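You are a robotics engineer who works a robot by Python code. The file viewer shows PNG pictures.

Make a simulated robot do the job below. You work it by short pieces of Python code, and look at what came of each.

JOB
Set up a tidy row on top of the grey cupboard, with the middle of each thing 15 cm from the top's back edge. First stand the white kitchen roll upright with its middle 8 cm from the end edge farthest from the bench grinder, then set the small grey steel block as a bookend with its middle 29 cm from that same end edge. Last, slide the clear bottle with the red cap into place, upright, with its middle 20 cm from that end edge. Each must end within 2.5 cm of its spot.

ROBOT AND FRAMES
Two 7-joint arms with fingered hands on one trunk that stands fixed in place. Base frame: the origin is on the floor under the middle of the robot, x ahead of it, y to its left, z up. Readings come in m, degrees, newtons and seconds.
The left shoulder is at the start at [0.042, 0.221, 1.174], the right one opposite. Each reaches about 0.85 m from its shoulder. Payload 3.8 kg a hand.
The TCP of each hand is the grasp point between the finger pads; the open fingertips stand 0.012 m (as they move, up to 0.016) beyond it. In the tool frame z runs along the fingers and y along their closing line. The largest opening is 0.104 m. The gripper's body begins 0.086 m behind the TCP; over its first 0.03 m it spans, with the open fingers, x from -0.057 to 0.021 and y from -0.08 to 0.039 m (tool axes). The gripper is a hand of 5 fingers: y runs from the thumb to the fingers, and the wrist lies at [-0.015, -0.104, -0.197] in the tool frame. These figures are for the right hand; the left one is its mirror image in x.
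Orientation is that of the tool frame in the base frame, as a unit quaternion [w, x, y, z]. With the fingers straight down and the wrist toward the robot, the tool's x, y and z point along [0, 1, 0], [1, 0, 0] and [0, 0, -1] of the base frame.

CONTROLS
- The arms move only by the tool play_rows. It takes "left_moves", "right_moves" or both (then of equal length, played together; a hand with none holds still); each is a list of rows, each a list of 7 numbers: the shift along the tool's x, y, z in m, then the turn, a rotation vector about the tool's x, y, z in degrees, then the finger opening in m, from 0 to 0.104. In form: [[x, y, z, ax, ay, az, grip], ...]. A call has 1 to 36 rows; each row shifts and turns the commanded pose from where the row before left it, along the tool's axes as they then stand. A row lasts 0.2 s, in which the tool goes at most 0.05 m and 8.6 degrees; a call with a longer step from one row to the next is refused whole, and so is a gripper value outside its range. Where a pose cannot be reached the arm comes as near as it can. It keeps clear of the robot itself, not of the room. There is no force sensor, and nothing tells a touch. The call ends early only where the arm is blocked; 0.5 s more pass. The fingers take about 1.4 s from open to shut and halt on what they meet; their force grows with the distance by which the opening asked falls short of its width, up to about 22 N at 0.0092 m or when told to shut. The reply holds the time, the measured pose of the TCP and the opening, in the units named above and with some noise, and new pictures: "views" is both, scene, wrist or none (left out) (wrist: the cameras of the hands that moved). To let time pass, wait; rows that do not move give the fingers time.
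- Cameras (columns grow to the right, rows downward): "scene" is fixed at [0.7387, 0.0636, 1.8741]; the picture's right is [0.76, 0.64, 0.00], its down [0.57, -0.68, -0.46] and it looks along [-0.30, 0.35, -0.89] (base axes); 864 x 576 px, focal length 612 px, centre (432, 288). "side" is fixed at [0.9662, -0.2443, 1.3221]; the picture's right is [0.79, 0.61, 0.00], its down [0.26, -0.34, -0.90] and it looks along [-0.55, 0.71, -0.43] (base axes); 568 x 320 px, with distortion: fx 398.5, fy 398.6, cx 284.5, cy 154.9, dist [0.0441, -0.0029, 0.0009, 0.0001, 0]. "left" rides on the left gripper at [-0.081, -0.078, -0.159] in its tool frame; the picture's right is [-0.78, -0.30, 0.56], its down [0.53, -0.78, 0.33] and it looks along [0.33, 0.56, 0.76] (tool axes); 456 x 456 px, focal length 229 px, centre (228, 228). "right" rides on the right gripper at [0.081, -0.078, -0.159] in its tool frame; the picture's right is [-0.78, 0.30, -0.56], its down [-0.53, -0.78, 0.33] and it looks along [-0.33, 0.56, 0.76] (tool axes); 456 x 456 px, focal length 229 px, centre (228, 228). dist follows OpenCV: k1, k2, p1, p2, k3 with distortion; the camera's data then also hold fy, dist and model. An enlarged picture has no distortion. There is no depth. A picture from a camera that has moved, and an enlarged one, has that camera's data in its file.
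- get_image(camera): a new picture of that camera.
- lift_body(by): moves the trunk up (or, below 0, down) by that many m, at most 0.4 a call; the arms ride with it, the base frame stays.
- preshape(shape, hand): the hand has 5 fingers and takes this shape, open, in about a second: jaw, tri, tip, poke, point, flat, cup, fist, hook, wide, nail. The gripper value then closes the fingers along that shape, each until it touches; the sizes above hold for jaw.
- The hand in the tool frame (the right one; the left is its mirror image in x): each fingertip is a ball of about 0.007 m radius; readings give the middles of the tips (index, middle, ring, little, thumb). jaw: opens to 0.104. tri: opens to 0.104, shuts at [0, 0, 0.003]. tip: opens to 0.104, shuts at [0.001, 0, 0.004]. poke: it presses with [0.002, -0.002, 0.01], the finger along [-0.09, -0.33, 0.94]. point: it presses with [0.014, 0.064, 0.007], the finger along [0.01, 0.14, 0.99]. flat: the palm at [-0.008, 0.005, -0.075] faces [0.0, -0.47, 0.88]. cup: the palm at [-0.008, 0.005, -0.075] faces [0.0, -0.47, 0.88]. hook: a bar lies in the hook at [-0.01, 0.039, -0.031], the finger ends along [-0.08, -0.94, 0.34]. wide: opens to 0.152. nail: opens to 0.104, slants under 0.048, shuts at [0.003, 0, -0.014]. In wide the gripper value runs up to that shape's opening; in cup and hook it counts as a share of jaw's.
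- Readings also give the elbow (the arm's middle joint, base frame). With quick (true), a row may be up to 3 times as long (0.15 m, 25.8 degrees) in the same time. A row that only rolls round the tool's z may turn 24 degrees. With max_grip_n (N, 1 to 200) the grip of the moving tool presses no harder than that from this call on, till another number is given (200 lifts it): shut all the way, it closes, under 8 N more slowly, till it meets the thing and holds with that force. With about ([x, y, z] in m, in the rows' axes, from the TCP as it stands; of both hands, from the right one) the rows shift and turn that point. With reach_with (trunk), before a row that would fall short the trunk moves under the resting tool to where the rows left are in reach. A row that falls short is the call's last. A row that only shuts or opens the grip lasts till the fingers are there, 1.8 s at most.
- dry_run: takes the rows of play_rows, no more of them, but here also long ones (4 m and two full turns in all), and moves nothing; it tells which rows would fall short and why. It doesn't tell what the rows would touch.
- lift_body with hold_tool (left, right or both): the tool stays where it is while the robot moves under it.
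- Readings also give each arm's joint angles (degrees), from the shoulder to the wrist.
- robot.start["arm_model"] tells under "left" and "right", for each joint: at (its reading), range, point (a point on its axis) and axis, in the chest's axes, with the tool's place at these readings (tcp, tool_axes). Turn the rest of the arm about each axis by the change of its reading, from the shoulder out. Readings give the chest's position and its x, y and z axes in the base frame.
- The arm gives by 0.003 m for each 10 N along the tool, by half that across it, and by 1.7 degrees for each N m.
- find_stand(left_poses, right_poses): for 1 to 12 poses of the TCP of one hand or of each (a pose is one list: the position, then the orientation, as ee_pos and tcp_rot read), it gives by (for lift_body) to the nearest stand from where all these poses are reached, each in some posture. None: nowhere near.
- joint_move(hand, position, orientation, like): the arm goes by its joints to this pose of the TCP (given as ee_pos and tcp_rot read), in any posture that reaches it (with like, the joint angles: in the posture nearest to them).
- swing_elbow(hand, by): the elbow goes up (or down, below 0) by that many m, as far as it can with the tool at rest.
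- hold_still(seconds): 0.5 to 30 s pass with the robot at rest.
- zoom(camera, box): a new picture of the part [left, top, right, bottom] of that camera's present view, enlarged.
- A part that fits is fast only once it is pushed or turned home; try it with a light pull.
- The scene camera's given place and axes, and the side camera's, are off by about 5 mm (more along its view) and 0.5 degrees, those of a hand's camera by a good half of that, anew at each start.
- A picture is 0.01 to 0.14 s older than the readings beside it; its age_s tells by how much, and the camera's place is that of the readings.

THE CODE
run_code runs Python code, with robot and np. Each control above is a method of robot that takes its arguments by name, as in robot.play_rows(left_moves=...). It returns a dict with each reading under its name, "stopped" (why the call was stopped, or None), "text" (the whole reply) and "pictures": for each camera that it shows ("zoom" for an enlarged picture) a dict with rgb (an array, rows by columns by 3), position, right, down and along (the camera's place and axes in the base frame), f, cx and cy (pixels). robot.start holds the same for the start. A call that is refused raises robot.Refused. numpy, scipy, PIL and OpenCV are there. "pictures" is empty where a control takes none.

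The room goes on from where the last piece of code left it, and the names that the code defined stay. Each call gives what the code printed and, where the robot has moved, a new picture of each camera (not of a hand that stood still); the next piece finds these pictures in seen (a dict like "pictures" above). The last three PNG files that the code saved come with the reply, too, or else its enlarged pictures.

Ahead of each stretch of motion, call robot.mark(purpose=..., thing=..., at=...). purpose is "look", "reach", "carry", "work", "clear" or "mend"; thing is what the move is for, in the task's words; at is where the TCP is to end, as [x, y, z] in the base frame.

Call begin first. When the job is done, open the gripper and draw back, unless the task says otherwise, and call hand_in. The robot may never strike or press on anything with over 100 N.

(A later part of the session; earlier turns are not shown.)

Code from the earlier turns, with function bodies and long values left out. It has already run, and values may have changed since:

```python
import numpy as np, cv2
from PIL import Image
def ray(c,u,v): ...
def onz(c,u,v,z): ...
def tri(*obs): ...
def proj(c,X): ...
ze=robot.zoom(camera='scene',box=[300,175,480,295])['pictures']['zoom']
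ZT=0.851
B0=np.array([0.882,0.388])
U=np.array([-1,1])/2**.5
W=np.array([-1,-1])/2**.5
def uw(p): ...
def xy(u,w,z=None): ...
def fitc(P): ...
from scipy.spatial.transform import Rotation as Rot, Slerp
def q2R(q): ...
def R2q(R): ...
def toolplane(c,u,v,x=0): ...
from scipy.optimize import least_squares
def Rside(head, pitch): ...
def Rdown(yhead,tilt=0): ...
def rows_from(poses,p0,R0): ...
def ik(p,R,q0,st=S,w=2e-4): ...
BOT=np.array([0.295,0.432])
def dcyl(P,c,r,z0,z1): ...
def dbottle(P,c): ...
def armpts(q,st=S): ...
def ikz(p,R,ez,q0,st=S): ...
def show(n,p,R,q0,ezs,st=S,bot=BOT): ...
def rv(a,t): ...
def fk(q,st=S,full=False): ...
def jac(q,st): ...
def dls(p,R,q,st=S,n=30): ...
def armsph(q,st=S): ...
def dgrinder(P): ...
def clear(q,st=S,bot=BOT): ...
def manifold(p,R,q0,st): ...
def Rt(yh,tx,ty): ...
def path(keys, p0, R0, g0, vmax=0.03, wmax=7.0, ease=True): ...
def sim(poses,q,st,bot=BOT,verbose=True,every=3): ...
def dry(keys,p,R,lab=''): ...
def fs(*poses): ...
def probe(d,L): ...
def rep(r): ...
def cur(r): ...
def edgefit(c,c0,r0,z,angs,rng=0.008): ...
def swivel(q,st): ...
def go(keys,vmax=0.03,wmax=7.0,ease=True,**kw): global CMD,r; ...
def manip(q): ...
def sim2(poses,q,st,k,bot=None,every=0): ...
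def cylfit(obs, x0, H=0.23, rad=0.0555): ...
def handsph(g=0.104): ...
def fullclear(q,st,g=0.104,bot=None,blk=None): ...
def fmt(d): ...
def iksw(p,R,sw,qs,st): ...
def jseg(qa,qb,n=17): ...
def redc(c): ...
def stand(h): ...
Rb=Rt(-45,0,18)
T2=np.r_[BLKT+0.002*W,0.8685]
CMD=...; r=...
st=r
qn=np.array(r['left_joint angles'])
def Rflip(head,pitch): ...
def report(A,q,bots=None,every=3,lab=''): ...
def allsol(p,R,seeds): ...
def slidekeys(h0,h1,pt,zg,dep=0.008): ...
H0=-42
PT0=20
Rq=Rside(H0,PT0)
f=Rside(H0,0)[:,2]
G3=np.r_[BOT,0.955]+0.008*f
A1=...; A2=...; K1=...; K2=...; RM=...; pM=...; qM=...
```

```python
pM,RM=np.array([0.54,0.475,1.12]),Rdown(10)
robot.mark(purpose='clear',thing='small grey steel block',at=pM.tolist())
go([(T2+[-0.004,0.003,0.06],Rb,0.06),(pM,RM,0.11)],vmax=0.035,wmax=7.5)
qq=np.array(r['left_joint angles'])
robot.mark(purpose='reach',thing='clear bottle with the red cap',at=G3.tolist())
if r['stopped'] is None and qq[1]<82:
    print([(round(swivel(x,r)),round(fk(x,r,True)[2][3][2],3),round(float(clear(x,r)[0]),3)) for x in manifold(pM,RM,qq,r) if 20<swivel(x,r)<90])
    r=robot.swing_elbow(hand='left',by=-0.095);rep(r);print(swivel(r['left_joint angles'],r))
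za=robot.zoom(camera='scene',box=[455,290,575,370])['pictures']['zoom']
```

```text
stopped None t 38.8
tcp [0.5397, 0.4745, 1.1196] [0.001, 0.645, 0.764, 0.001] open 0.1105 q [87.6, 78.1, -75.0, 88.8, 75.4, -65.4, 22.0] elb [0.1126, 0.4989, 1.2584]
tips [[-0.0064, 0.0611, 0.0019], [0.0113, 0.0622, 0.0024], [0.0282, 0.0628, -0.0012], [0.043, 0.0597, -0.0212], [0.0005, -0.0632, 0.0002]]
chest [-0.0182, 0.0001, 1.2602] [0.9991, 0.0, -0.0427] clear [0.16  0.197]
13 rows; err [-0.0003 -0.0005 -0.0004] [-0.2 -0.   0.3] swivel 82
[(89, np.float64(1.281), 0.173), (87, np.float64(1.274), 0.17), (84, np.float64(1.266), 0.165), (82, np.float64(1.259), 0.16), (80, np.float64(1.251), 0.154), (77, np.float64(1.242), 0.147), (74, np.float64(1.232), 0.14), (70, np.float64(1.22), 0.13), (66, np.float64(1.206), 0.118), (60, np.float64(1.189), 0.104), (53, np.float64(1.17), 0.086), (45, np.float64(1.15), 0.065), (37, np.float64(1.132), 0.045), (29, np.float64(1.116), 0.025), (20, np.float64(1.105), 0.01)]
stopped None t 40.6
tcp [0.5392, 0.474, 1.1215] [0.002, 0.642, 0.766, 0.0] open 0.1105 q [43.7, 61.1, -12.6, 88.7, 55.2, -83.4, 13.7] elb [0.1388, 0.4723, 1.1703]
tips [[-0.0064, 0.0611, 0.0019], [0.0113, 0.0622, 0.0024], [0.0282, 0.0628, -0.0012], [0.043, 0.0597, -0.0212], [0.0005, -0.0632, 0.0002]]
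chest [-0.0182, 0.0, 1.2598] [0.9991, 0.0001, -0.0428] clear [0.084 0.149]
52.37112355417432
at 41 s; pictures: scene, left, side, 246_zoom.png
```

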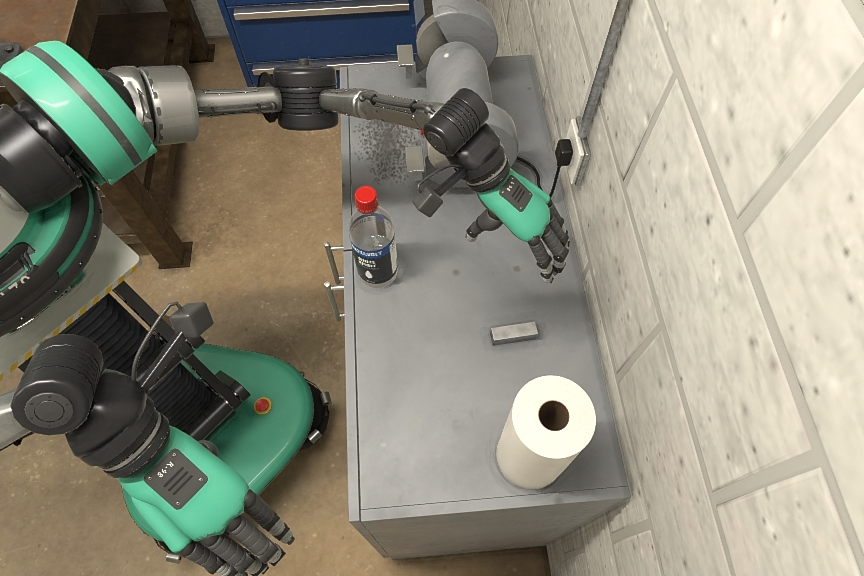

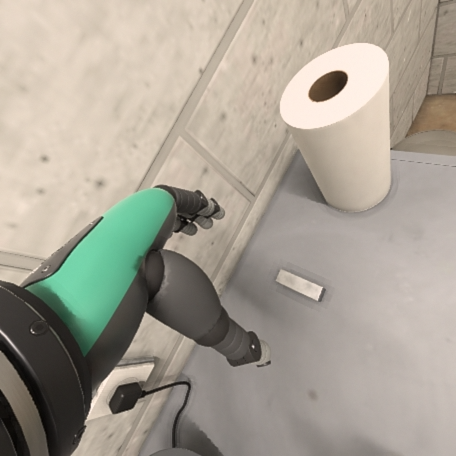

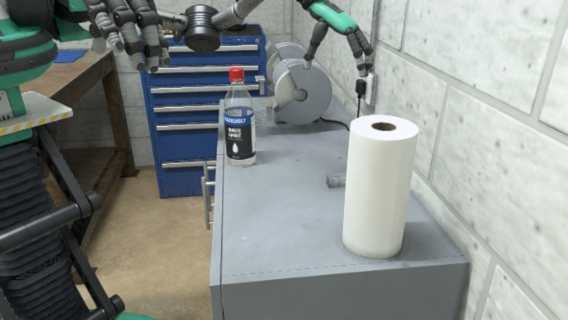

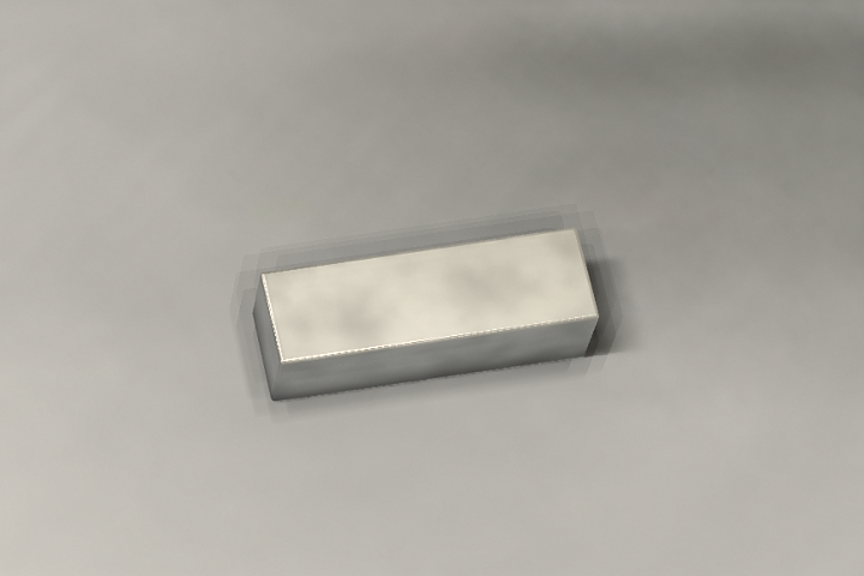

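```python
cs=np.array([onz(za,*p,ZT+0.025) for p in [(262,273),(577,229),(598,316),(281,362)]]);print('block',uw(cs.mean(0)),[uw(c) for c in cs])
st=r;qn=np.array(r['left_joint angles'])
for K2a in ([(np.array([0.39,0.475,1.165]),Rside(-66,66),0.12),(G3-0.03*f+[0.01,0.01,0.19],Rside(H0-10,42),0.125)],
            [(np.array([0.40,0.47,1.17]),Rside(-72,75),0.12),(G3-0.03*f+[0.01,0.01,0.19],Rside(H0-10,42),0.125)],
            [(np.array([0.40,0.46,1.17]),Rside(-62,60),0.12),(G3-0.03*f+[0.01,0.01,0.19],Rside(H0-8,35),0.125)]):
    K2b=[(G3-0.045*f+[0,0,0.1],Rside(H0-3,26),0.125),(G3-0.035*f+[0,0,0.025],Rq,0.125)]
    A2=path(K2a+K2b,*CMD,vmax=0.03,wmax=6.5);q=report(A2,qn,every=2);print(swivel(q,st))
    print(robot.dry_run(left_moves=rows_from(A2,CMD[0],CMD[1]))['text'].split('\nleft fingertips')[0])
```

```text
block [0.2925 0.1478] [array([0.3018, 0.1882]), array([0.307 , 0.1088]), array([0.2834, 0.1074]), array([0.2779, 0.1867])]
 18 rows err 0.0002 botA0.095 botH0.027 gr0.030 roll0.135 wall0.106 tab0.087 rh0.237 limit margin [ 59.  10.  69.  11.  87.  13. 137.] max dq 15.0
   0 [0.526 0.475 1.127] [ 41.  63. -10.  91.  58. -84.  16.] [0.13 0.48 1.17] botA0.095 botH0.149 gr0.152 roll0.135 tab0.259
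   2 [0.475 0.475 1.149] [ 19.  71.  12. 100.  68. -83.  25.] [0.07 0.5  1.18] botA0.143 botH0.105 gr0.170 roll0.181 tab0.273
   4 [0.42  0.475 1.163] [  3.  61.  38. 109.  69. -92.  28.] [0.05 0.49 1.13] botA0.150 botH0.072 gr0.169 roll0.231 tab0.231
   6 [0.365 0.473 1.164] [ -2.  47.  54. 118.  69. -99.  31.] [0.02 0.45 1.08] botA0.157 botH0.058 gr0.149 roll0.280 tab0.192
   8 [0.317 0.462 1.156] [  -5.   34.   66.  127.   72. -102.   34.] [0.   0.4  1.03] botA0.156 botH0.054 gr0.116 roll0.322 tab0.180
   10 [0.285 0.457 1.141] [  -6.   20.   74.  132.   74. -101.   35.] [-0.01  0.35  1.  ] botA0.153 botH0.058 gr0.091 roll0.352 tab0.194
   12 [0.271 0.457 1.09 ] [ -7.   5.  77. 132.  75. -95.  26.] [-0.02  0.27  0.97] botA0.137 botH0.045 gr0.057 roll0.365 tab0.203
   14 [0.268 0.456 1.034] [ -6.  -6.  78. 127.  76. -90.  16.] [-0.02  0.22  0.97] botA0.120 botH0.029 gr0.044 roll0.371 tab0.143
   16 [0.273 0.451 0.988] [ -5. -12.  78. 121.  77. -86.   8.] [-0.01  0.19  0.97] botA0.110 botH0.027 gr0.032 roll0.366 tab0.095
   17 [0.275 0.45  0.98 ] [ -5. -13.  78. 120.  77. -85.   6.] [-0.01  0.19  0.97] botA0.108 botH0.027 gr0.030 roll0.364 tab0.087
5.762393859892443
every row is in reach
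 19 rows err 0.0002 botA0.095 botH0.027 gr0.030 roll0.134 wall0.106 tab0.087 rh0.235 limit margin [ 61.  10.  68.  11.  88.  11. 137.] max dq 16.0
   0 [0.526 0.475 1.127] [ 41.  63. -10.  91.  57. -84.  15.] [0.13 0.48 1.17] botA0.095 botH0.148 gr0.152 roll0.134 tab0.260
   2 [0.474 0.473 1.151] [ 22.  72.   8. 101.  68. -84.  22.] [0.08 0.5  1.19] botA0.144 botH0.105 gr0.175 roll0.179 tab0.278
   4 [0.419 0.471 1.168] [  5.  64.  35. 110.  69. -93.  24.] [0.05 0.49 1.15] botA0.154 botH0.075 gr0.177 roll0.228 tab0.244
   6 [0.365 0.467 1.168] [  -1.   51.   51.  119.   69. -101.   28.] [0.03 0.46 1.09] botA0.156 botH0.062 gr0.167 roll0.275 tab0.199
   8 [0.327 0.461 1.162] [  -3.   39.   62.  125.   70. -104.   31.] [0.02 0.42 1.05] botA0.162 botH0.056 gr0.133 roll0.309 tab0.179
   10 [0.298 0.457 1.151] [  -4.   27.   70.  130.   72. -104.   34.] [0.   0.38 1.01] botA0.156 botH0.058 gr0.106 roll0.338 tab0.179
   12 [0.278 0.457 1.121] [  -4.   13.   76.  133.   73. -100.   31.] [-0.    0.31  0.98] botA0.145 botH0.052 gr0.074 roll0.358 tab0.204
   14 [0.268 0.457 1.064] [ -5.  -1.  79. 130.  75. -94.  21.] [-0.01  0.24  0.97] botA0.132 botH0.036 gr0.048 roll0.369 tab0.175
   16 [0.27  0.453 1.007] [ -4. -10.  79. 124.  76. -89.  11.] [-0.    0.2   0.97] botA0.113 botH0.028 gr0.044 roll0.369 tab0.114
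   18 [0.275 0.45  0.98 ] [ -3. -13.  79. 120.  75. -87.   6.] [-0.    0.18  0.97] botA0.108 botH0.027 gr0.030 roll0.364 tab0.087
   18 [0.275 0.45  0.98 ] [ -3. -13.  79. 120.  75. -87.   6.] [-0.    0.18  0.97] botA0.108 botH0.027 gr0.030 roll0.364 tab0.087
3.817439416617938
every row is in reach
 17 rows err 0.0002 botA0.095 botH0.027 gr0.030 roll0.134 wall0.107 tab0.087 rh0.236 limit margin [ 58.  11.  69.  12.  87.  17. 134.] max dq 15.0
   0 [0.526 0.473 1.129] [ 41.  63.  -9.  91.  58. -84.  17.] [0.13 0.48 1.17] botA0.095 botH0.149 gr0.152 roll0.134 tab0.259
   2 [0.476 0.466 1.155] [ 18.  70.  14. 102.  69. -83.  29.] [0.07 0.5  1.17] botA0.140 botH0.108 gr0.169 roll0.180 tab0.266
   4 [0.424 0.461 1.168] [  3.  58.  39. 112.  68. -91.  35.] [0.05 0.48 1.12] botA0.144 botH0.078 gr0.167 roll0.228 tab0.220
   6 [0.37  0.459 1.168] [ -3.  43.  55. 121.  70. -96.  38.] [0.02 0.44 1.06] botA0.152 botH0.062 gr0.152 roll0.276 tab0.184
   8 [0.316 0.457 1.158] [ -6.  28.  68. 129.  74. -98.  38.] [-0.    0.38  1.01] botA0.149 botH0.055 gr0.111 roll0.326 tab0.183
   10 [0.279 0.457 1.125] [ -7.  12.  76. 132.  77. -96.  33.] [-0.02  0.31  0.98] botA0.145 botH0.053 gr0.075 roll0.359 tab0.211
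   12 [0.268 0.457 1.067] [ -8.  -0.  78. 130.  77. -91.  22.] [-0.03  0.25  0.97] botA0.133 botH0.037 gr0.048 roll0.369 tab0.177
   14 [0.27  0.454 1.007] [ -7.  -9.  77. 124.  77. -86.  12.] [-0.02  0.2   0.97] botA0.113 botH0.028 gr0.045 roll0.369 tab0.115
   16 [0.275 0.45  0.98 ] [ -7. -12.  76. 120.  77. -84.   7.] [-0.02  0.19  0.97] botA0.108 botH0.027 gr0.030 roll0.364 tab0.087
   16 [0.275 0.45  0.98 ] [ -7. -12.  76. 120.  77. -84.   7.] [-0.02  0.19  0.97] botA0.108 botH0.027 gr0.030 roll0.364 tab0.087
7.501955833202333
every row is in reach
at 41 s; pictures: scene, side
```

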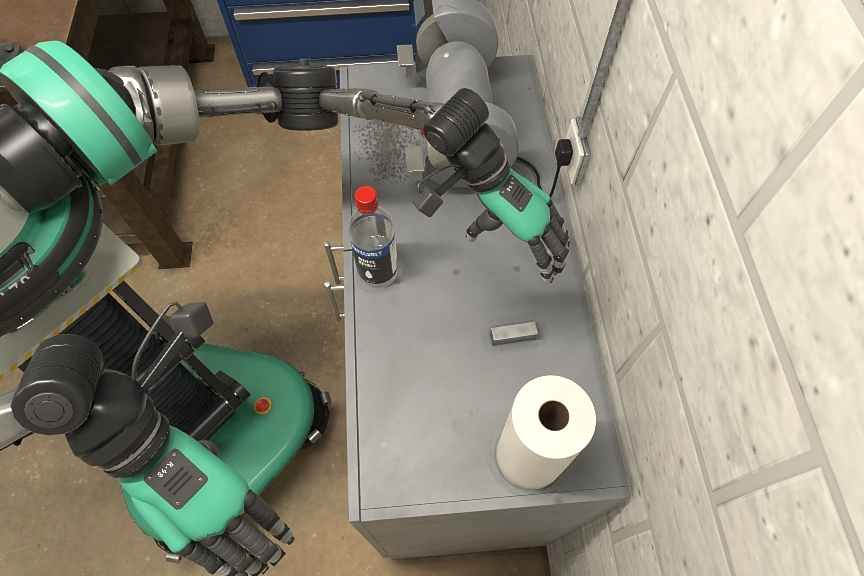

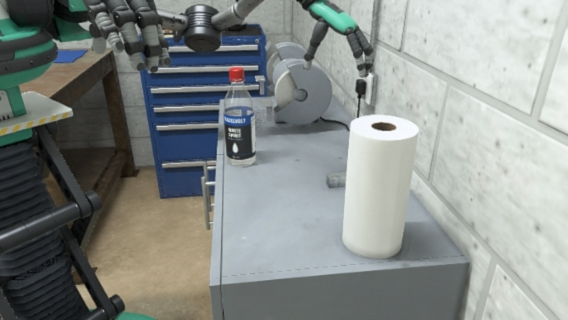

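```python
K=[(np.array([0.40,0.46,1.17]),Rside(-62,60),0.12),(G3-0.03*f+[0.01,0.01,0.19],Rside(H0-8,35),0.125),(G3-0.045*f+[0,0,0.11],Rside(H0-3,26),0.125)]
go(K,vmax=0.03,wmax=6.5)
```

```text
stopped None t 44.1
tcp [0.2655, 0.4555, 1.0643] [0.488, 0.326, 0.784, -0.203] open 0.1249 q [-10.5, -0.7, 77.3, 130.1, 78.9, -88.8, 22.5] elb [-0.0381, 0.2458, 0.9713]
tips [[-0.0057, 0.0688, -0.0036], [0.0111, 0.0693, -0.002], [0.0272, 0.0697, -0.0069], [0.0438, 0.0657, -0.0246], [-0.0006, -0.0689, -0.0041]]
chest [-0.0176, 0.0006, 1.2575] [0.999, 0.0, -0.044] clear [0.133 0.136]
15 rows; err [-0.002  -0.0013 -0.0007] [0.1 0.2 0.1] swivel 14
at 44 s; pictures: scene, left, side
```

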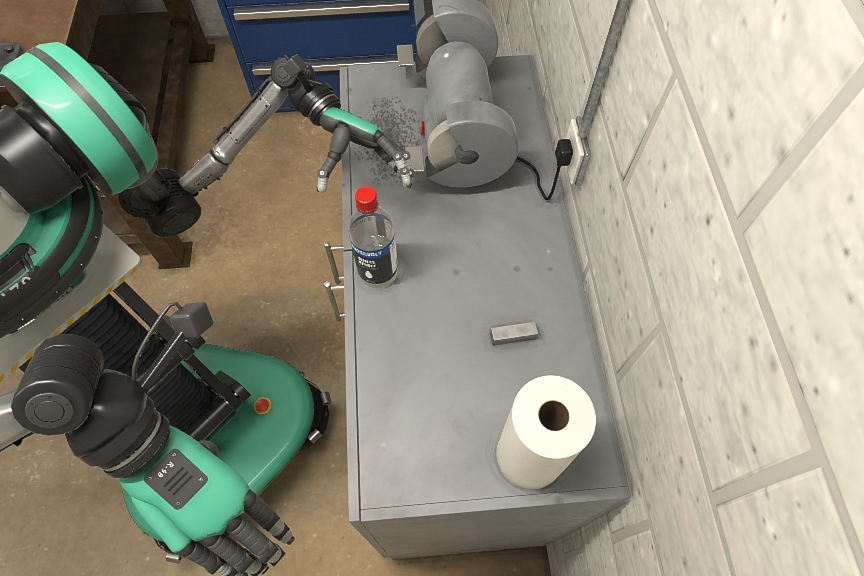

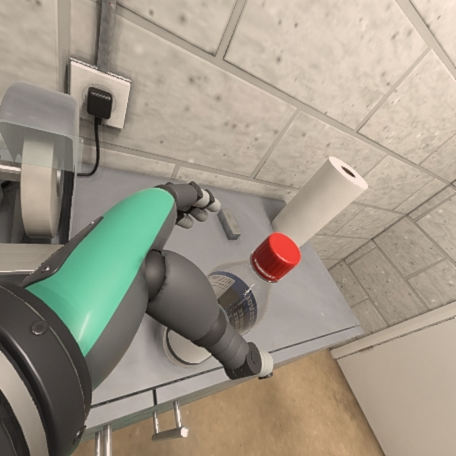

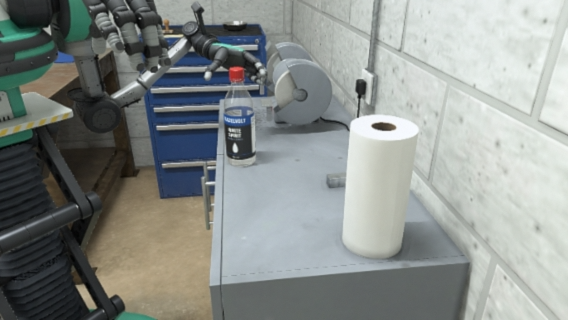

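```python
L=seen['left'];st=r;qn=np.array(r['left_joint angles'])
zc=robot.zoom(camera='left',box=[140,200,330,390])['pictures']['zoom']
im=zc['rgb'].copy()
for z,rad in ((ZT,0.036),(ZT+0.014,0.039),(0.985,0.039),(1.0986,0.0165),(1.075,0.0165)):
    for a in np.arange(0,360,10):
        u,v=proj(zc,[BOT[0]+rad*np.cos(np.radians(a)),BOT[1]+rad*np.sin(np.radians(a)),z]);cv2.circle(im,(int(round(u)),int(round(v))),1,(0,255,0),-1)
Image.fromarray(cv2.resize(im,None,fx=2,fy=2)).save('bot.png')
zg=robot.zoom(camera='scene',box=[370,110,490,190])['pictures']['zoom'];Image.fromarray(zg['rgb']).save('rest.png')
print([uw(onz(seen['scene'],*p,0.945)) for p in [(405,147),(407,172),(424,170)]])
```

```text
[array([0.6673, 0.3159]), array([0.6062, 0.3161]), array([0.6082, 0.2835])]
at 44 s; pictures: bot.png, rest.png
```

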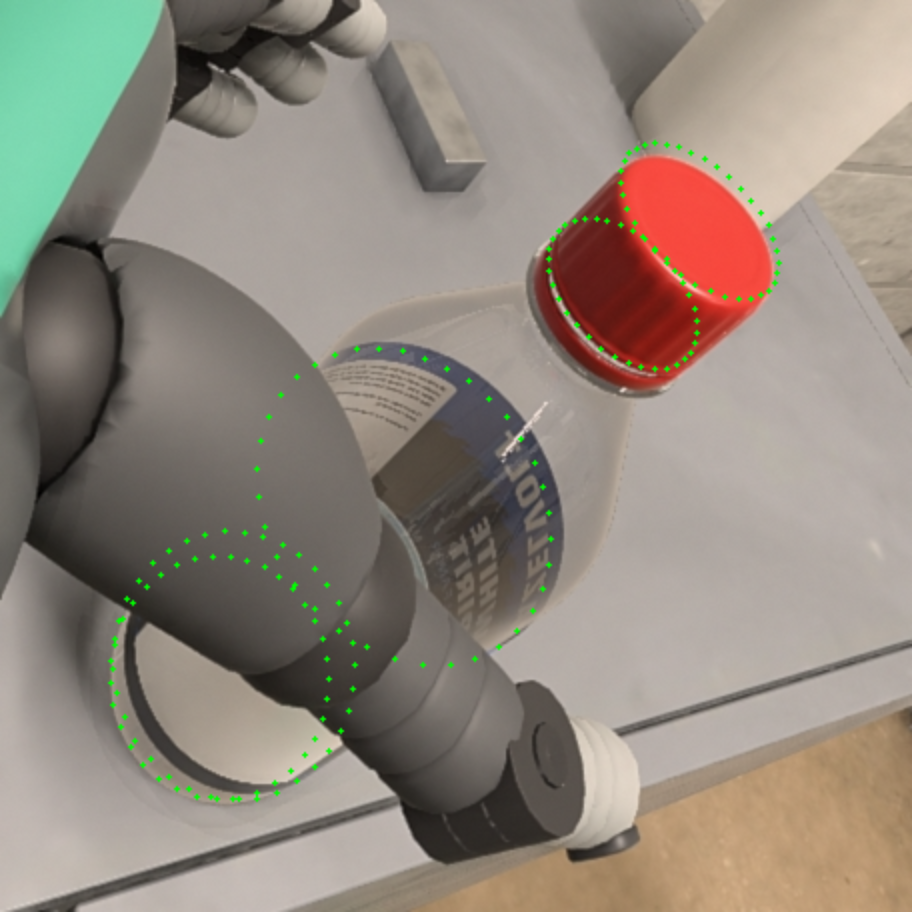

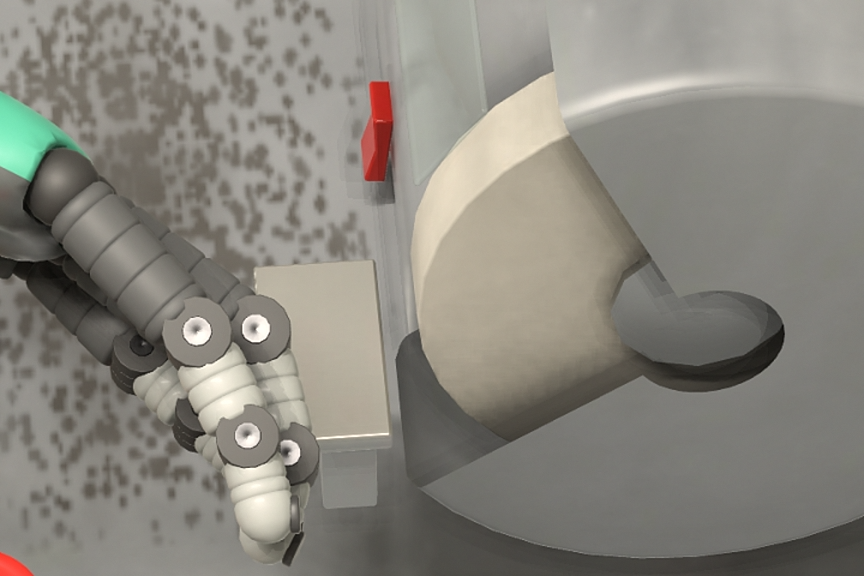

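```python
G3=np.r_[BOT+[-0.0005,0],0.947]+0.006*f
K=[(G3-0.035*f+[0,0,0.045],Rq,0.125),(G3-0.018*f+[0,0,0.008],Rq,0.12),(G3,Rq,0.11)]
A=path(K,*CMD,vmax=0.022);q=report(A,qn,every=2)
robot.mark(purpose='reach',thing='clear bottle with the red cap',at=G3.tolist())
go(K,vmax=0.022)
zb=robot.zoom(camera='side',box=[170,55,330,185])['pictures']['zoom']
za=robot.zoom(camera='scene',box=[280,150,490,300])['pictures']['zoom']
```

```text
8 rows err 0.0001 botA0.078 botH0.007 gr0.031 roll0.332 wall0.305 tab0.054 rh0.381 limit margin [ 56.   7.  70.  15.  85.  27. 151.] max dq 4.0
   0 [0.268 0.457 1.054] [-10.  -3.  77. 129.  79. -88.  21.] [-0.04  0.24  0.97] botA0.127 botH0.033 gr0.046 roll0.371 tab0.163
   2 [0.27  0.454 1.012] [ -9.  -9.  76. 125.  79. -84.  13.] [-0.03  0.2   0.97] botA0.114 botH0.029 gr0.046 roll0.370 tab0.120
   4 [0.277 0.447 0.972] [ -8. -13.  75. 120.  78. -81.   6.] [-0.03  0.19  0.97] botA0.105 botH0.025 gr0.031 roll0.361 tab0.079
   6 [0.295 0.432 0.949] [ -7. -16.  72. 119.  76. -79.   2.] [-0.02  0.17  0.97] botA0.084 botH0.011 gr0.045 roll0.338 tab0.055
   7 [0.299 0.428 0.947] [ -7. -16.  71. 119.  75. -78.   2.] [-0.02  0.17  0.97] botA0.078 botH0.007 gr0.049 roll0.332 tab0.054
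stopped None t 46.1
tcp [0.2985, 0.4272, 0.948] [0.535, 0.294, 0.764, -0.208] open 0.112 q [-29.3, -5.0, 54.9, 118.7, 90.1, -56.4, 5.3] elb [-0.1198, 0.2196, 1.0015]
tips [[-0.0054, 0.0591, 0.002], [0.0115, 0.0609, 0.0015], [0.0269, 0.0625, -0.0013], [0.043, 0.0597, -0.0213], [-0.0004, -0.0584, 0.0007]]
chest [-0.0179, 0.0, 1.2598] [0.9991, 0.0, -0.0434] clear [0.079 0.079]
8 rows; err [-0.0005 -0.0008  0.001 ] [ 0.3 -0.1 -0.1] swivel 33
at 46 s; pictures: scene, left, side, 259_zoom.png, 260_zoom.png
```

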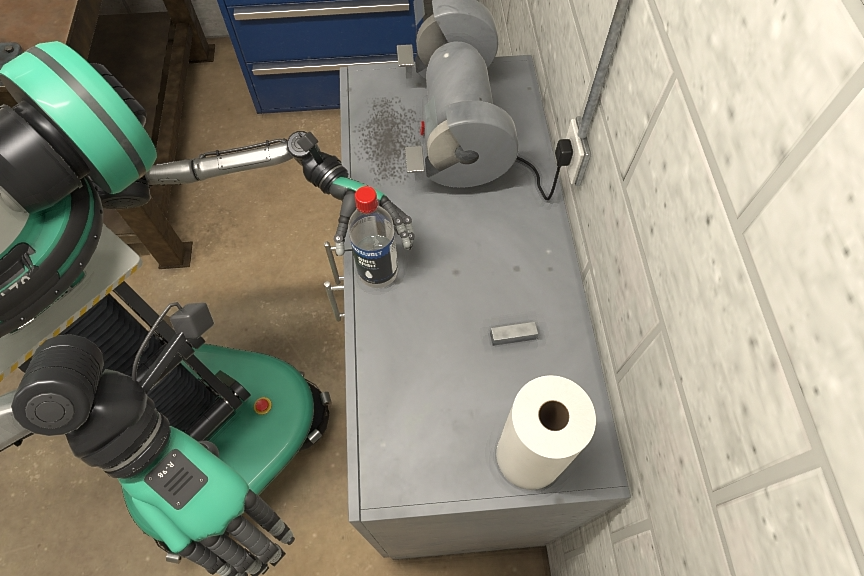

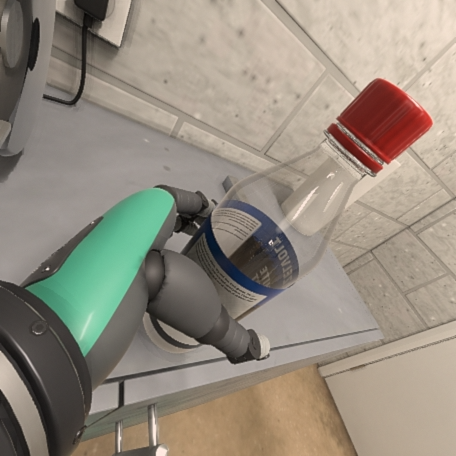

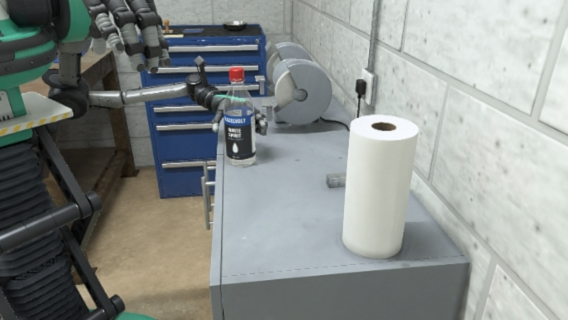

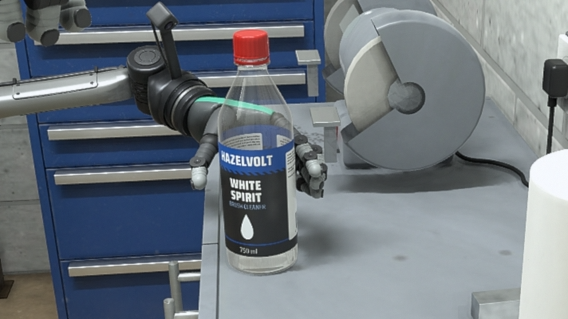

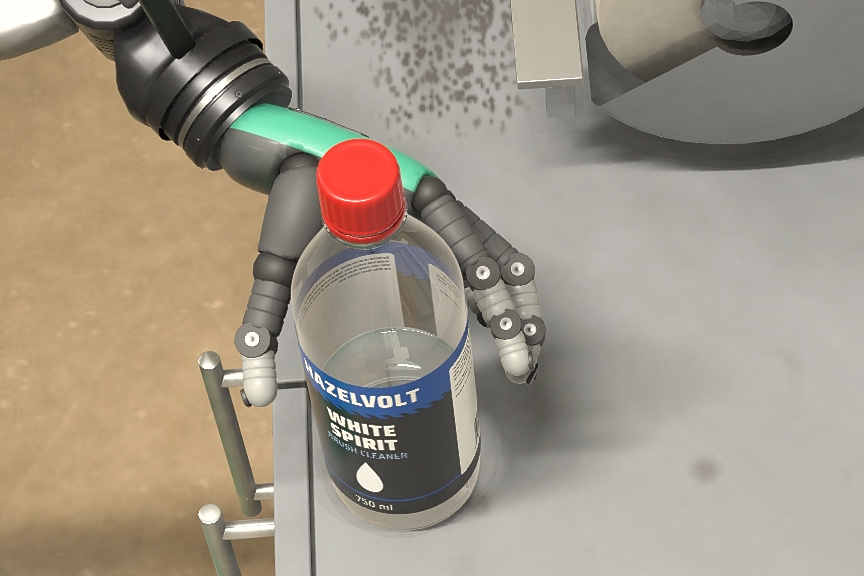

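```python
c0s,c0d=redc(za)[0],redc(zb)[0]
r=robot.play_rows(left_moves=[[0,0,0,0,0,0,0.0]],max_grip_n=10);rep(r);CMD=(CMD[0],CMD[1],0.0)
zb=robot.zoom(camera='side',box=[170,55,330,185])['pictures']['zoom']
za=robot.zoom(camera='scene',box=[280,150,490,300])['pictures']['zoom']
print(tri((za,*c0s),(zb,*c0d)),tri((za,*redc(za)[0]),(zb,*redc(zb)[0])))
```

```text
stopped None t 48.2
tcp [0.2987, 0.4275, 0.9478] [0.535, 0.293, 0.765, -0.207] open 0.0705 q [-29.2, -5.0, 55.0, 118.6, 90.1, -56.4, 5.2] elb [-0.1151, 0.2195, 0.9967]
tips [[-0.0057, 0.0383, 0.0039], [0.0111, 0.0408, 0.0039], [0.0275, 0.0426, 0.0001], [0.042, 0.0349, -0.0123], [0.0, -0.0465, 0.0027]]
chest [-0.0178, 0.0001, 1.2598] [0.9991, 0.0, -0.0435] clear [0.079 0.078]
(array([0.2954, 0.4329, 1.0854]), [0.0028, 0.0028]) (array([0.2928, 0.4302, 1.0855]), [0.0029, 0.0029])
at 48 s; pictures: scene, left, side, 263_zoom.png, 264_zoom.png
```

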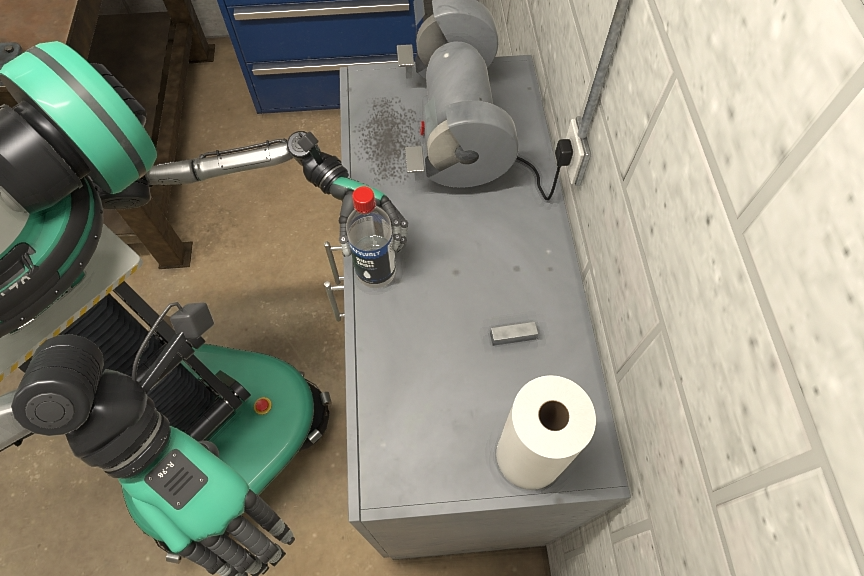

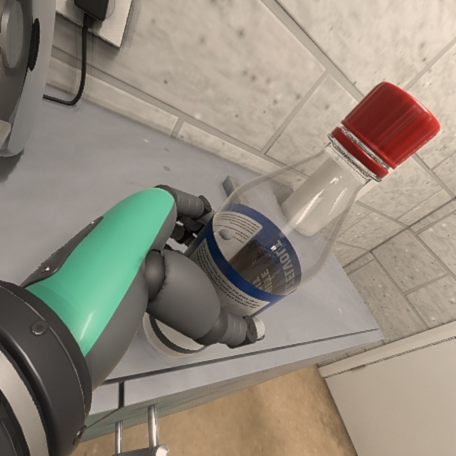

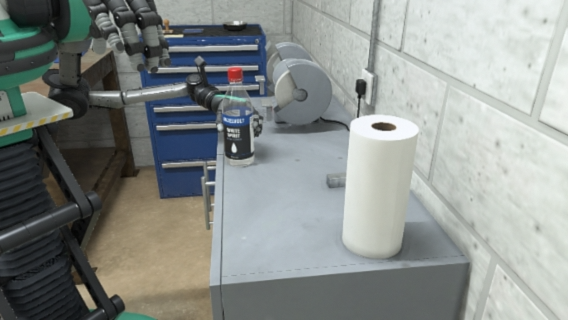

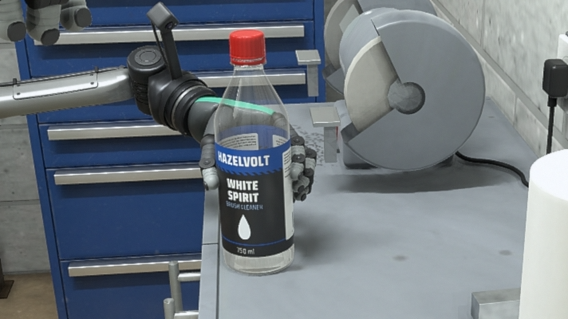

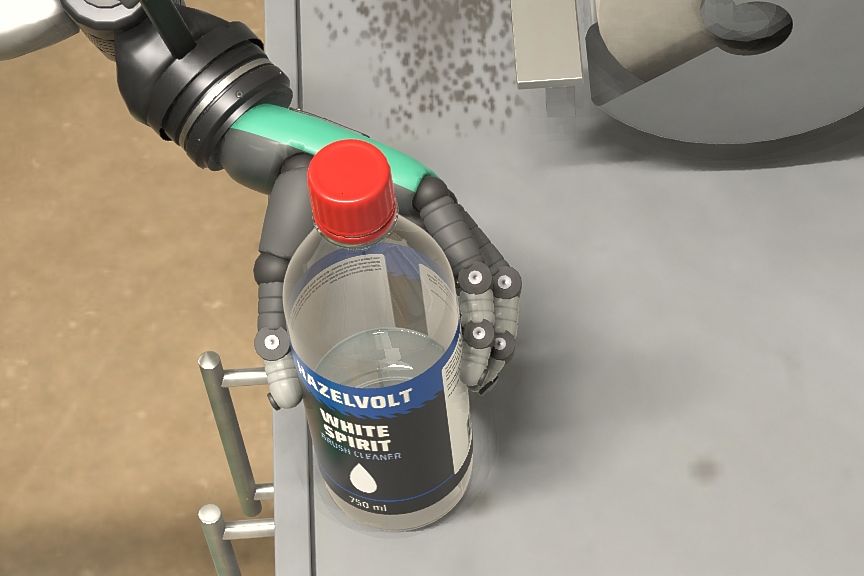

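```python
st=r;qn=np.array(r['left_joint angles'])
BOTg=BOT+[-0.003,-0.0025];OFFB=CMD[0][:2]-BOTg;ZG=CMD[0][2]-0.0008
def bp(u_,w_): return np.r_[xy(u_,w_)+OFFB,ZG]
K=[(bp(0.36,0.345),Rq,0.0),(bp(0.255,0.28),Rq,0.0)];K2=[(bp(0.21,0.215),Rq,0.0),(bp(0.20,0.15),Rq,0.0)]
A=path(K+K2,*CMD,vmax=0.017);report([(a,b,0.08) for a,b,c in A],qn,bots=[a[0][:2]-OFFB for a in A],every=4)
robot.mark(purpose='work',thing='clear bottle with the red cap',at=bp(0.2,0.15).tolist())
go(K,vmax=0.017)
zb=robot.zoom(camera='side',box=[210,65,390,215])['pictures']['zoom']
za=robot.zoom(camera='scene',box=[350,230,590,420])['pictures']['zoom']
c,e=tri((za,*redc(za)[0]),(zb,*redc(zb)[0]));print('cap',c,uw(c),e)
```

```text
24 rows err 0.0002 botA0.076 botH-0.006 gr0.054 roll0.049 wall0.086 tab0.053 rh0.341 limit margin [ 38.  18.  93.  25.  75.  60. 148.] max dq 5.0
   0 [0.307 0.425 0.947] [-28.  -5.  54. 118.  89. -55.   6.] [-0.11  0.22  1.  ] botA0.076 botH-0.006 gr0.054 roll0.329 tab0.054
   4 [0.369 0.403 0.946] [-22.  -3.  46. 118.  78. -50.  12.] [-0.08  0.23  0.98] botA0.076 botH-0.006 gr0.078 roll0.264 tab0.053
   8 [0.431 0.385 0.946] [-15.  -1.  39. 114.  67. -47.  18.] [-0.04  0.24  0.97] botA0.076 botH-0.006 gr0.090 roll0.199 tab0.053
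   12 [0.494 0.37  0.946] [ -5.   1.  34. 107.  58. -44.  23.] [0.01 0.24 0.97] botA0.076 botH-0.006 gr0.120 roll0.134 tab0.053
   16 [0.559 0.375 0.946] [  6.   4.  31.  95.  54. -42.  23.] [0.07 0.26 0.97] botA0.076 botH-0.006 gr0.150 roll0.077 tab0.053
   20 [0.618 0.4   0.946] [ 18.  10.  29.  79.  56. -40.  20.] [0.12 0.28 0.99] botA0.076 botH-0.006 gr0.169 roll0.049 tab0.053
   23 [0.641 0.422 0.946] [ 24.  13.  28.  69.  60. -39.  15.] [0.15 0.3  1.01] botA0.076 botH-0.006 gr0.164 roll0.051 tab0.053
stopped None t 51.5
tcp [0.5116, 0.368, 0.9478] [0.534, 0.294, 0.765, -0.209] open 0.0659 q [-10.4, 16.8, 22.4, 104.8, 59.5, -31.3, 37.3] elb [-0.0126, 0.3165, 0.9836]
tips [[-0.0055, 0.0361, 0.004], [0.0109, 0.0367, 0.0043], [0.0278, 0.0384, 0.0009], [0.0417, 0.0366, -0.0125], [-0.001, -0.043, 0.003]]
chest [-0.0176, -0.0012, 1.2592] [0.9991, 0.0, -0.0428] clear [-0.075  0.13 ]
15 rows; err [ 0.0009 -0.0008  0.0016] [ 0.4  0.  -0.2] swivel 26
cap [0.5293 0.3529 1.0857] [0.2246 0.2742] [0.0042, 0.0042]
at 52 s; pictures: scene, left, side, 268_zoom.png, 269_zoom.png
```

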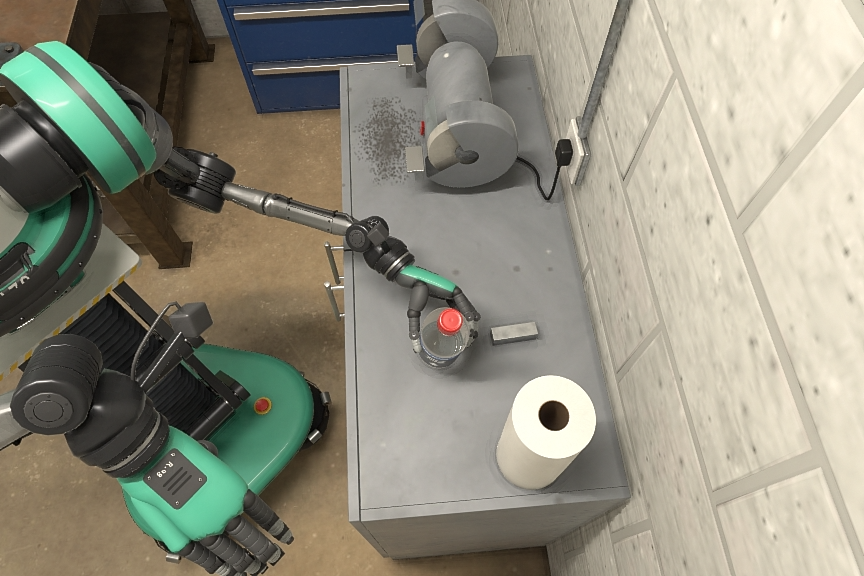

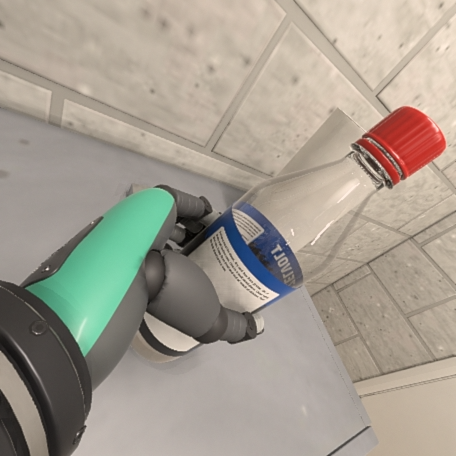

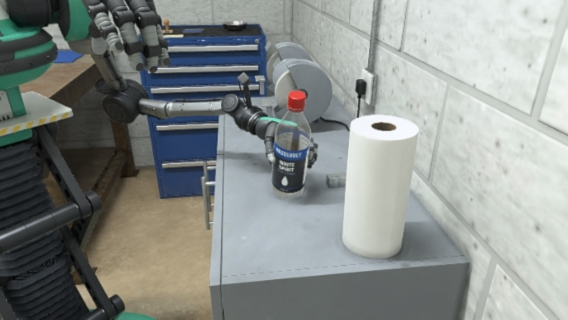

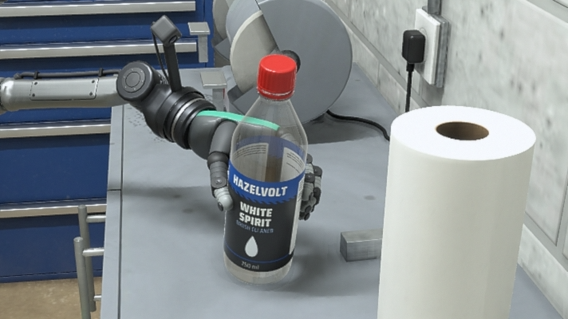

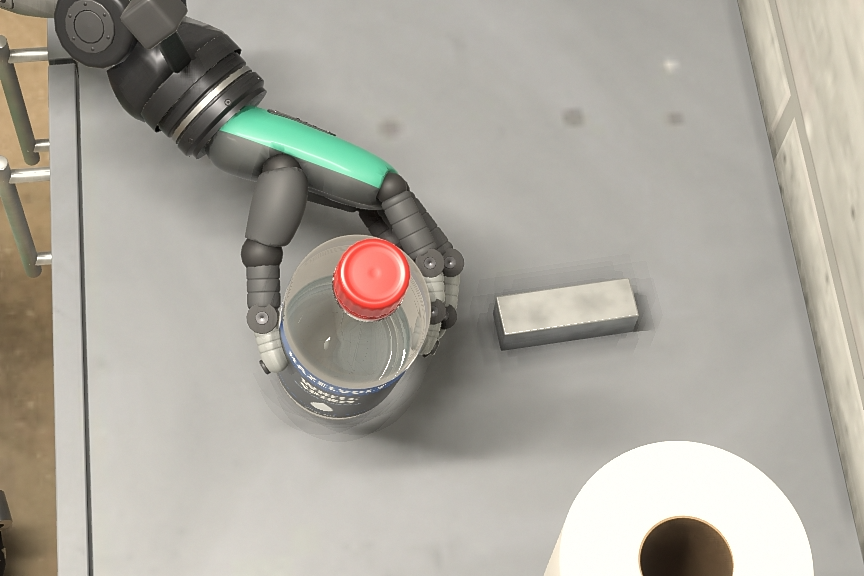

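```python
zs=robot.zoom(camera='side',box=[245,85,345,205])['pictures']['zoom'];zl=robot.zoom(camera='left',box=[130,80,456,400])['pictures']['zoom']
zt=robot.zoom(camera='scene',box=[395,295,505,385])['pictures']['zoom']
L=seen['left'];print(tri((za,372,272),(zb,277,63)),tri((za,*redc(za)[0]),(zb,*redc(zb)[0]),(L,*redc(L)[0])))
Image.fromarray(cv2.resize(zs['rgb'],None,fx=2,fy=2,interpolation=cv2.INTER_CUBIC)).save('a.png');Image.fromarray(cv2.resize(zl['rgb'],None,fx=2,fy=2,interpolation=cv2.INTER_CUBIC)).save('b.png');Image.fromarray(zt['rgb']).save('c.png')
```

```text
(array([0.5314, 0.3535, 1.0965]), [0.003, 0.003]) (array([0.5304, 0.3512, 1.0884]), [0.0041, 0.0047, 0.0017])
at 52 s; pictures: a.png, b.png, c.png
```

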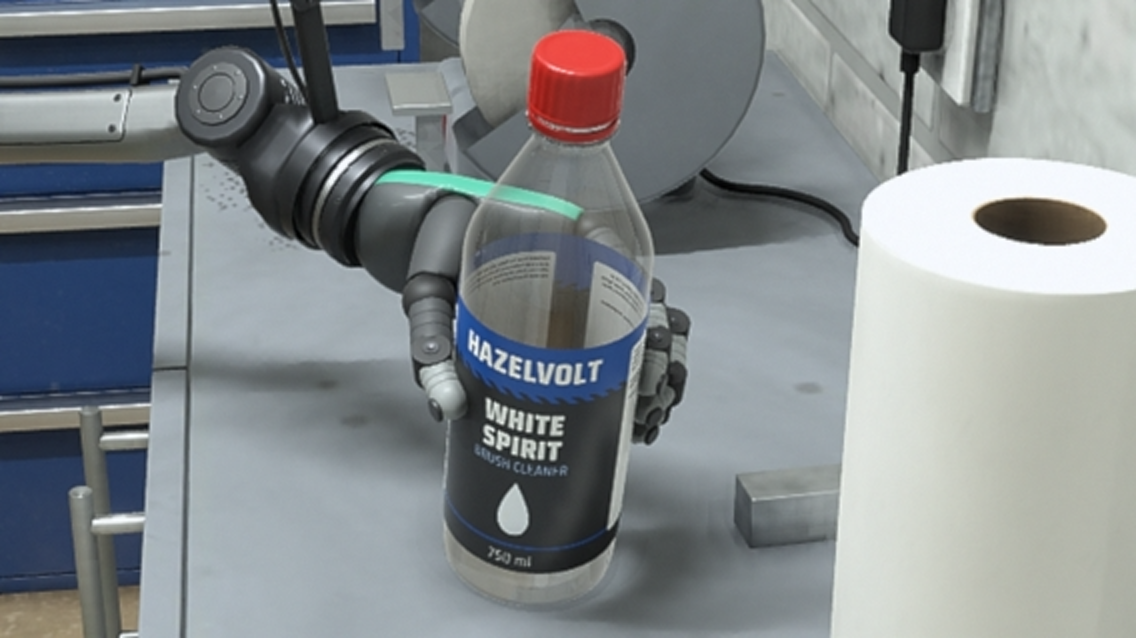

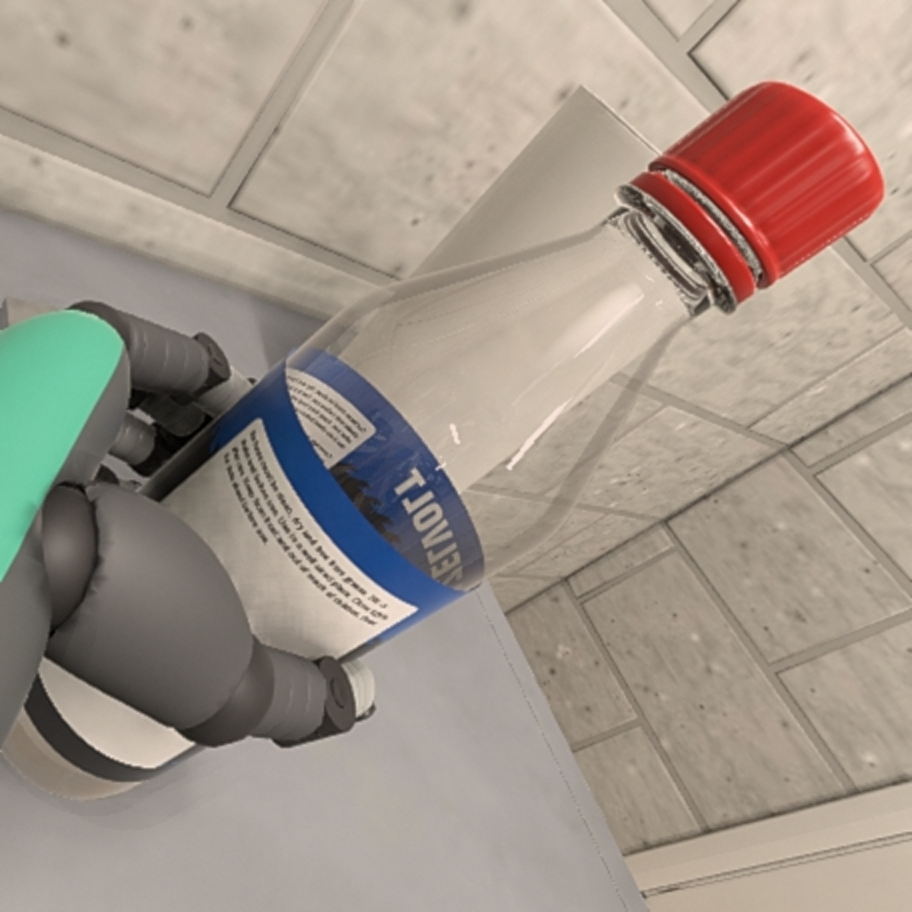

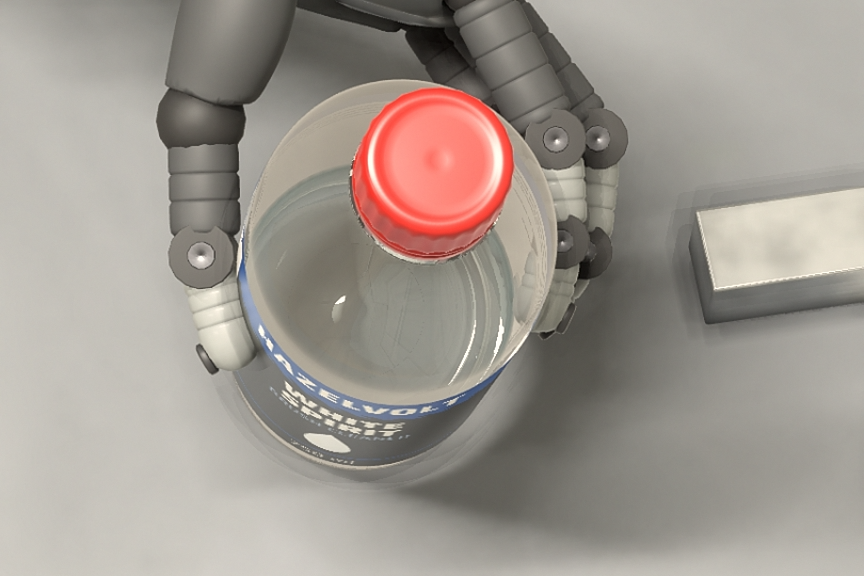

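```python
def ringres(c,u,v,o,ax,rad):
    p,d=ray(c,u,v);t=((o-p)@ax)/(d@ax);return np.linalg.norm(p+t*d-o)-rad
# label ring heights from the upright start pictures
from scipy.optimize import brentq
def hgt(c,u,v,cen,rad=0.04):
    p,d=ray(c,u,v);a=d[:2]@d[:2];b=2*(p[:2]-cen)@d[:2];cc=(p[:2]-cen)@(p[:2]-cen)-rad**2;t=(-b-np.sqrt(b*b-4*a*cc))/(2*a);return p[2]+t*d[2]
ct=onz(ze,316,92,1.0986)[:2];print('label bottom/top',hgt(ze,360,523,ct),hgt(ze,340,366,ct))
hb,ht=1.0986-hgt(ze,360,523,ct),1.0986-hgt(ze,340,366,ct)
obs=[(zt,350,464,hb),(zt,280,440,hb),(zt,400,405,ht),(zt,300,375,ht),(zt,480,381,ht),(zs,265,286,hb),(zs,272,174.5,ht),(zl,55,391,hb),(zl,146,182,ht),(zl,238,293,ht),(zl,175,252,ht)]
def fb(x):
    ax=np.array([x[3],x[4],1.]);ax/=np.linalg.norm(ax);out=[ringres(c,u,v,x[:3]-h*ax,ax,0.04) for c,u,v,h in obs]
    for c,u,v in ((zt,440,158),(zs,289,25)):
        p,d=ray(c,u,v);out+=list(np.cross(x[:3]-p,d))
    for c,u,v in ((zs,222,260),(zs,310,260),(zs,229,155),(zs,326,145)):
        p,d=ray(c,u,v);n=np.cross(d,ax);out.append(abs((p-x[:3])@n)/np.linalg.norm(n)-0.04)
    return out
s=least_squares(fb,[0.531,0.353,1.097,0.12,-0.1]);x=s.x;axb=np.array([x[3],x[4],1.]);axb/=np.linalg.norm(axb);base=x[:3]-0.2476*axb
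print(x,np.round(s.fun,4));print('tilt',np.degrees(np.arccos(axb[2])),'toward u,w',axb[:2]@U,axb[:2]@W,'base',base,uw(base),'low edge',base[2]-0.036*np.hypot(*axb[:2]))
```

```text
label bottom/top 0.8761802105068631 0.9933276924892631
[ 0.5321  0.3524  1.0978  0.1877 -0.1467] [-0.0008  0.0022 -0.0014  0.0016 -0.0037 -0.0009  0.0006  0.003  -0.0051
  0.0005  0.0022 -0.0001  0.0016  0.0006  0.0004 -0.001  -0.0033 -0.004
 -0.0013 -0.0053  0.0003]
tilt 13.399071083430382 toward u,w -0.23001470037092872 -0.028160587722683022 base [0.4869 0.3877 0.8569] [0.2792 0.2796] low edge 0.8485979717312686
at 52 s; pictures: none, as the robot has not moved
```

```python
st=r;qn=np.array(r['left_joint angles']);p,R=cur(r)
axb=np.array([0.177,-0.138,1.]);axb/=np.linalg.norm(axb);base=np.array([0.5321,0.3524,1.0978])-0.2476*axb
RB=0.031
rv_=np.cross(axb,[0,0,1]);rv_=rv_/np.linalg.norm(rv_)*np.arccos(axb[2]);th0=np.linalg.norm(rv_)
print('base above top by',base[2]-ZT,'edge contact would be',RB*np.sin(th0))
def pose_b(u_,w_,fr,dz=0):
    Rc=Rot.from_rotvec(rv_*fr).as_matrix()
    zb_=base[2]-RB*np.sin(th0)+RB*np.sin(th0*(1-fr))+dz
    return (xy(u_,w_,zb_)+Rc@(p-base),Rc@R,0.0)
u0,w0=uw(base)
K=[pose_b(u0-0.014,w0-0.003,0.5),pose_b(u0-0.032,w0-0.012,1.0),pose_b(0.213,0.24,1.0),pose_b(0.203,0.21,1.0)]
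for k in K: print(k[0],np.degrees(np.arcsin(-k[1][2,2])))
A=path(K+[pose_b(0.2,0.15,1)],*CMD,vmax=0.012,wmax=3);report([(a,b,0.075) for a,b,c in A],qn,bots=[np.array([2,2.])]*len(A),every=0)
H,hr=handsph(0.075);mn=9
for a in A:
    P=a[0]+H@a[1].T;uu=(P[:,:2]-B0)@U;ww=(P[:,:2]-B0)@W
    mn=min(mn,(np.sqrt(np.maximum(abs(uu-0.2925)-0.015,0)**2+np.maximum(abs(ww-0.148)-0.041,0)**2+np.maximum(P[:,2]-0.877,0)**2)-hr).min())
print('hand to block',mn)
```

```text
base above top by 0.005210049104709014 edge contact would be 0.006788734546504937
[0.5155 0.3665 0.947 ] 13.732155274873206
[0.5263 0.3666 0.945 ] 7.424725485376651
[0.5676 0.3639 0.945 ] 7.424725485376651
[0.5959 0.3781 0.945 ] 7.424725485376651
 18 rows err 0.0002 botA2.076 botH1.986 gr0.122 roll0.046 wall0.092 tab0.044 rh0.355 limit margin [ 55.  38. 125.  40.  66.  84. 137.] max dq 8.0
hand to block 0.020949075017675414
at 52 s; pictures: none, as the robot has not moved
```

```python
RB=0.025
K=[pose_b(u0-0.014,w0-0.003,0.5),pose_b(u0-0.032,w0-0.012,1.0),pose_b(0.213,0.24,1.0),pose_b(0.203,0.21,1.0)]
robot.mark(purpose='work',thing='clear bottle with the red cap',at=pose_b(0.2,0.15,1)[0].tolist())
go(K,vmax=0.012,wmax=3,max_grip_n=14)
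zs=robot.zoom(camera='side',box=[270,90,370,215])['pictures']['zoom']
zt=robot.zoom(camera='scene',box=[430,310,560,410])['pictures']['zoom']
L=seen['left'];c,e=tri((zt,*redc(zt)[0]),(zs,*redc(zs)[0]),(L,*redc(L)[0]));print('cap',c,uw(c),e)
```

```text
stopped None t 55.1
tcp [0.5949, 0.3776, 0.9462] [0.616, 0.278, 0.7, -0.233] open 0.0632 q [7.0, 17.1, 17.7, 80.4, 91.5, -25.3, 6.8] elb [0.0737, 0.3166, 0.9854]
tips [[-0.0055, 0.0361, 0.004], [0.0109, 0.0367, 0.0043], [0.0278, 0.0384, 0.0009], [0.0427, 0.0356, -0.0123], [0.0001, -0.0416, 0.003]]
chest [-0.0163, -0.0003, 1.2586] [0.999, 0.0, -0.0437] clear [-0.039  0.15 ]
13 rows; err [-0.001  -0.0005 -0.0001] [0.2 0.2 0.3] swivel 18
cap [0.5946 0.357  1.0978] [0.1813 0.2251] [0.0189, 0.0114, 0.0218]
at 55 s; pictures: scene, left, side, 276_zoom.png, 277_zoom.png
```

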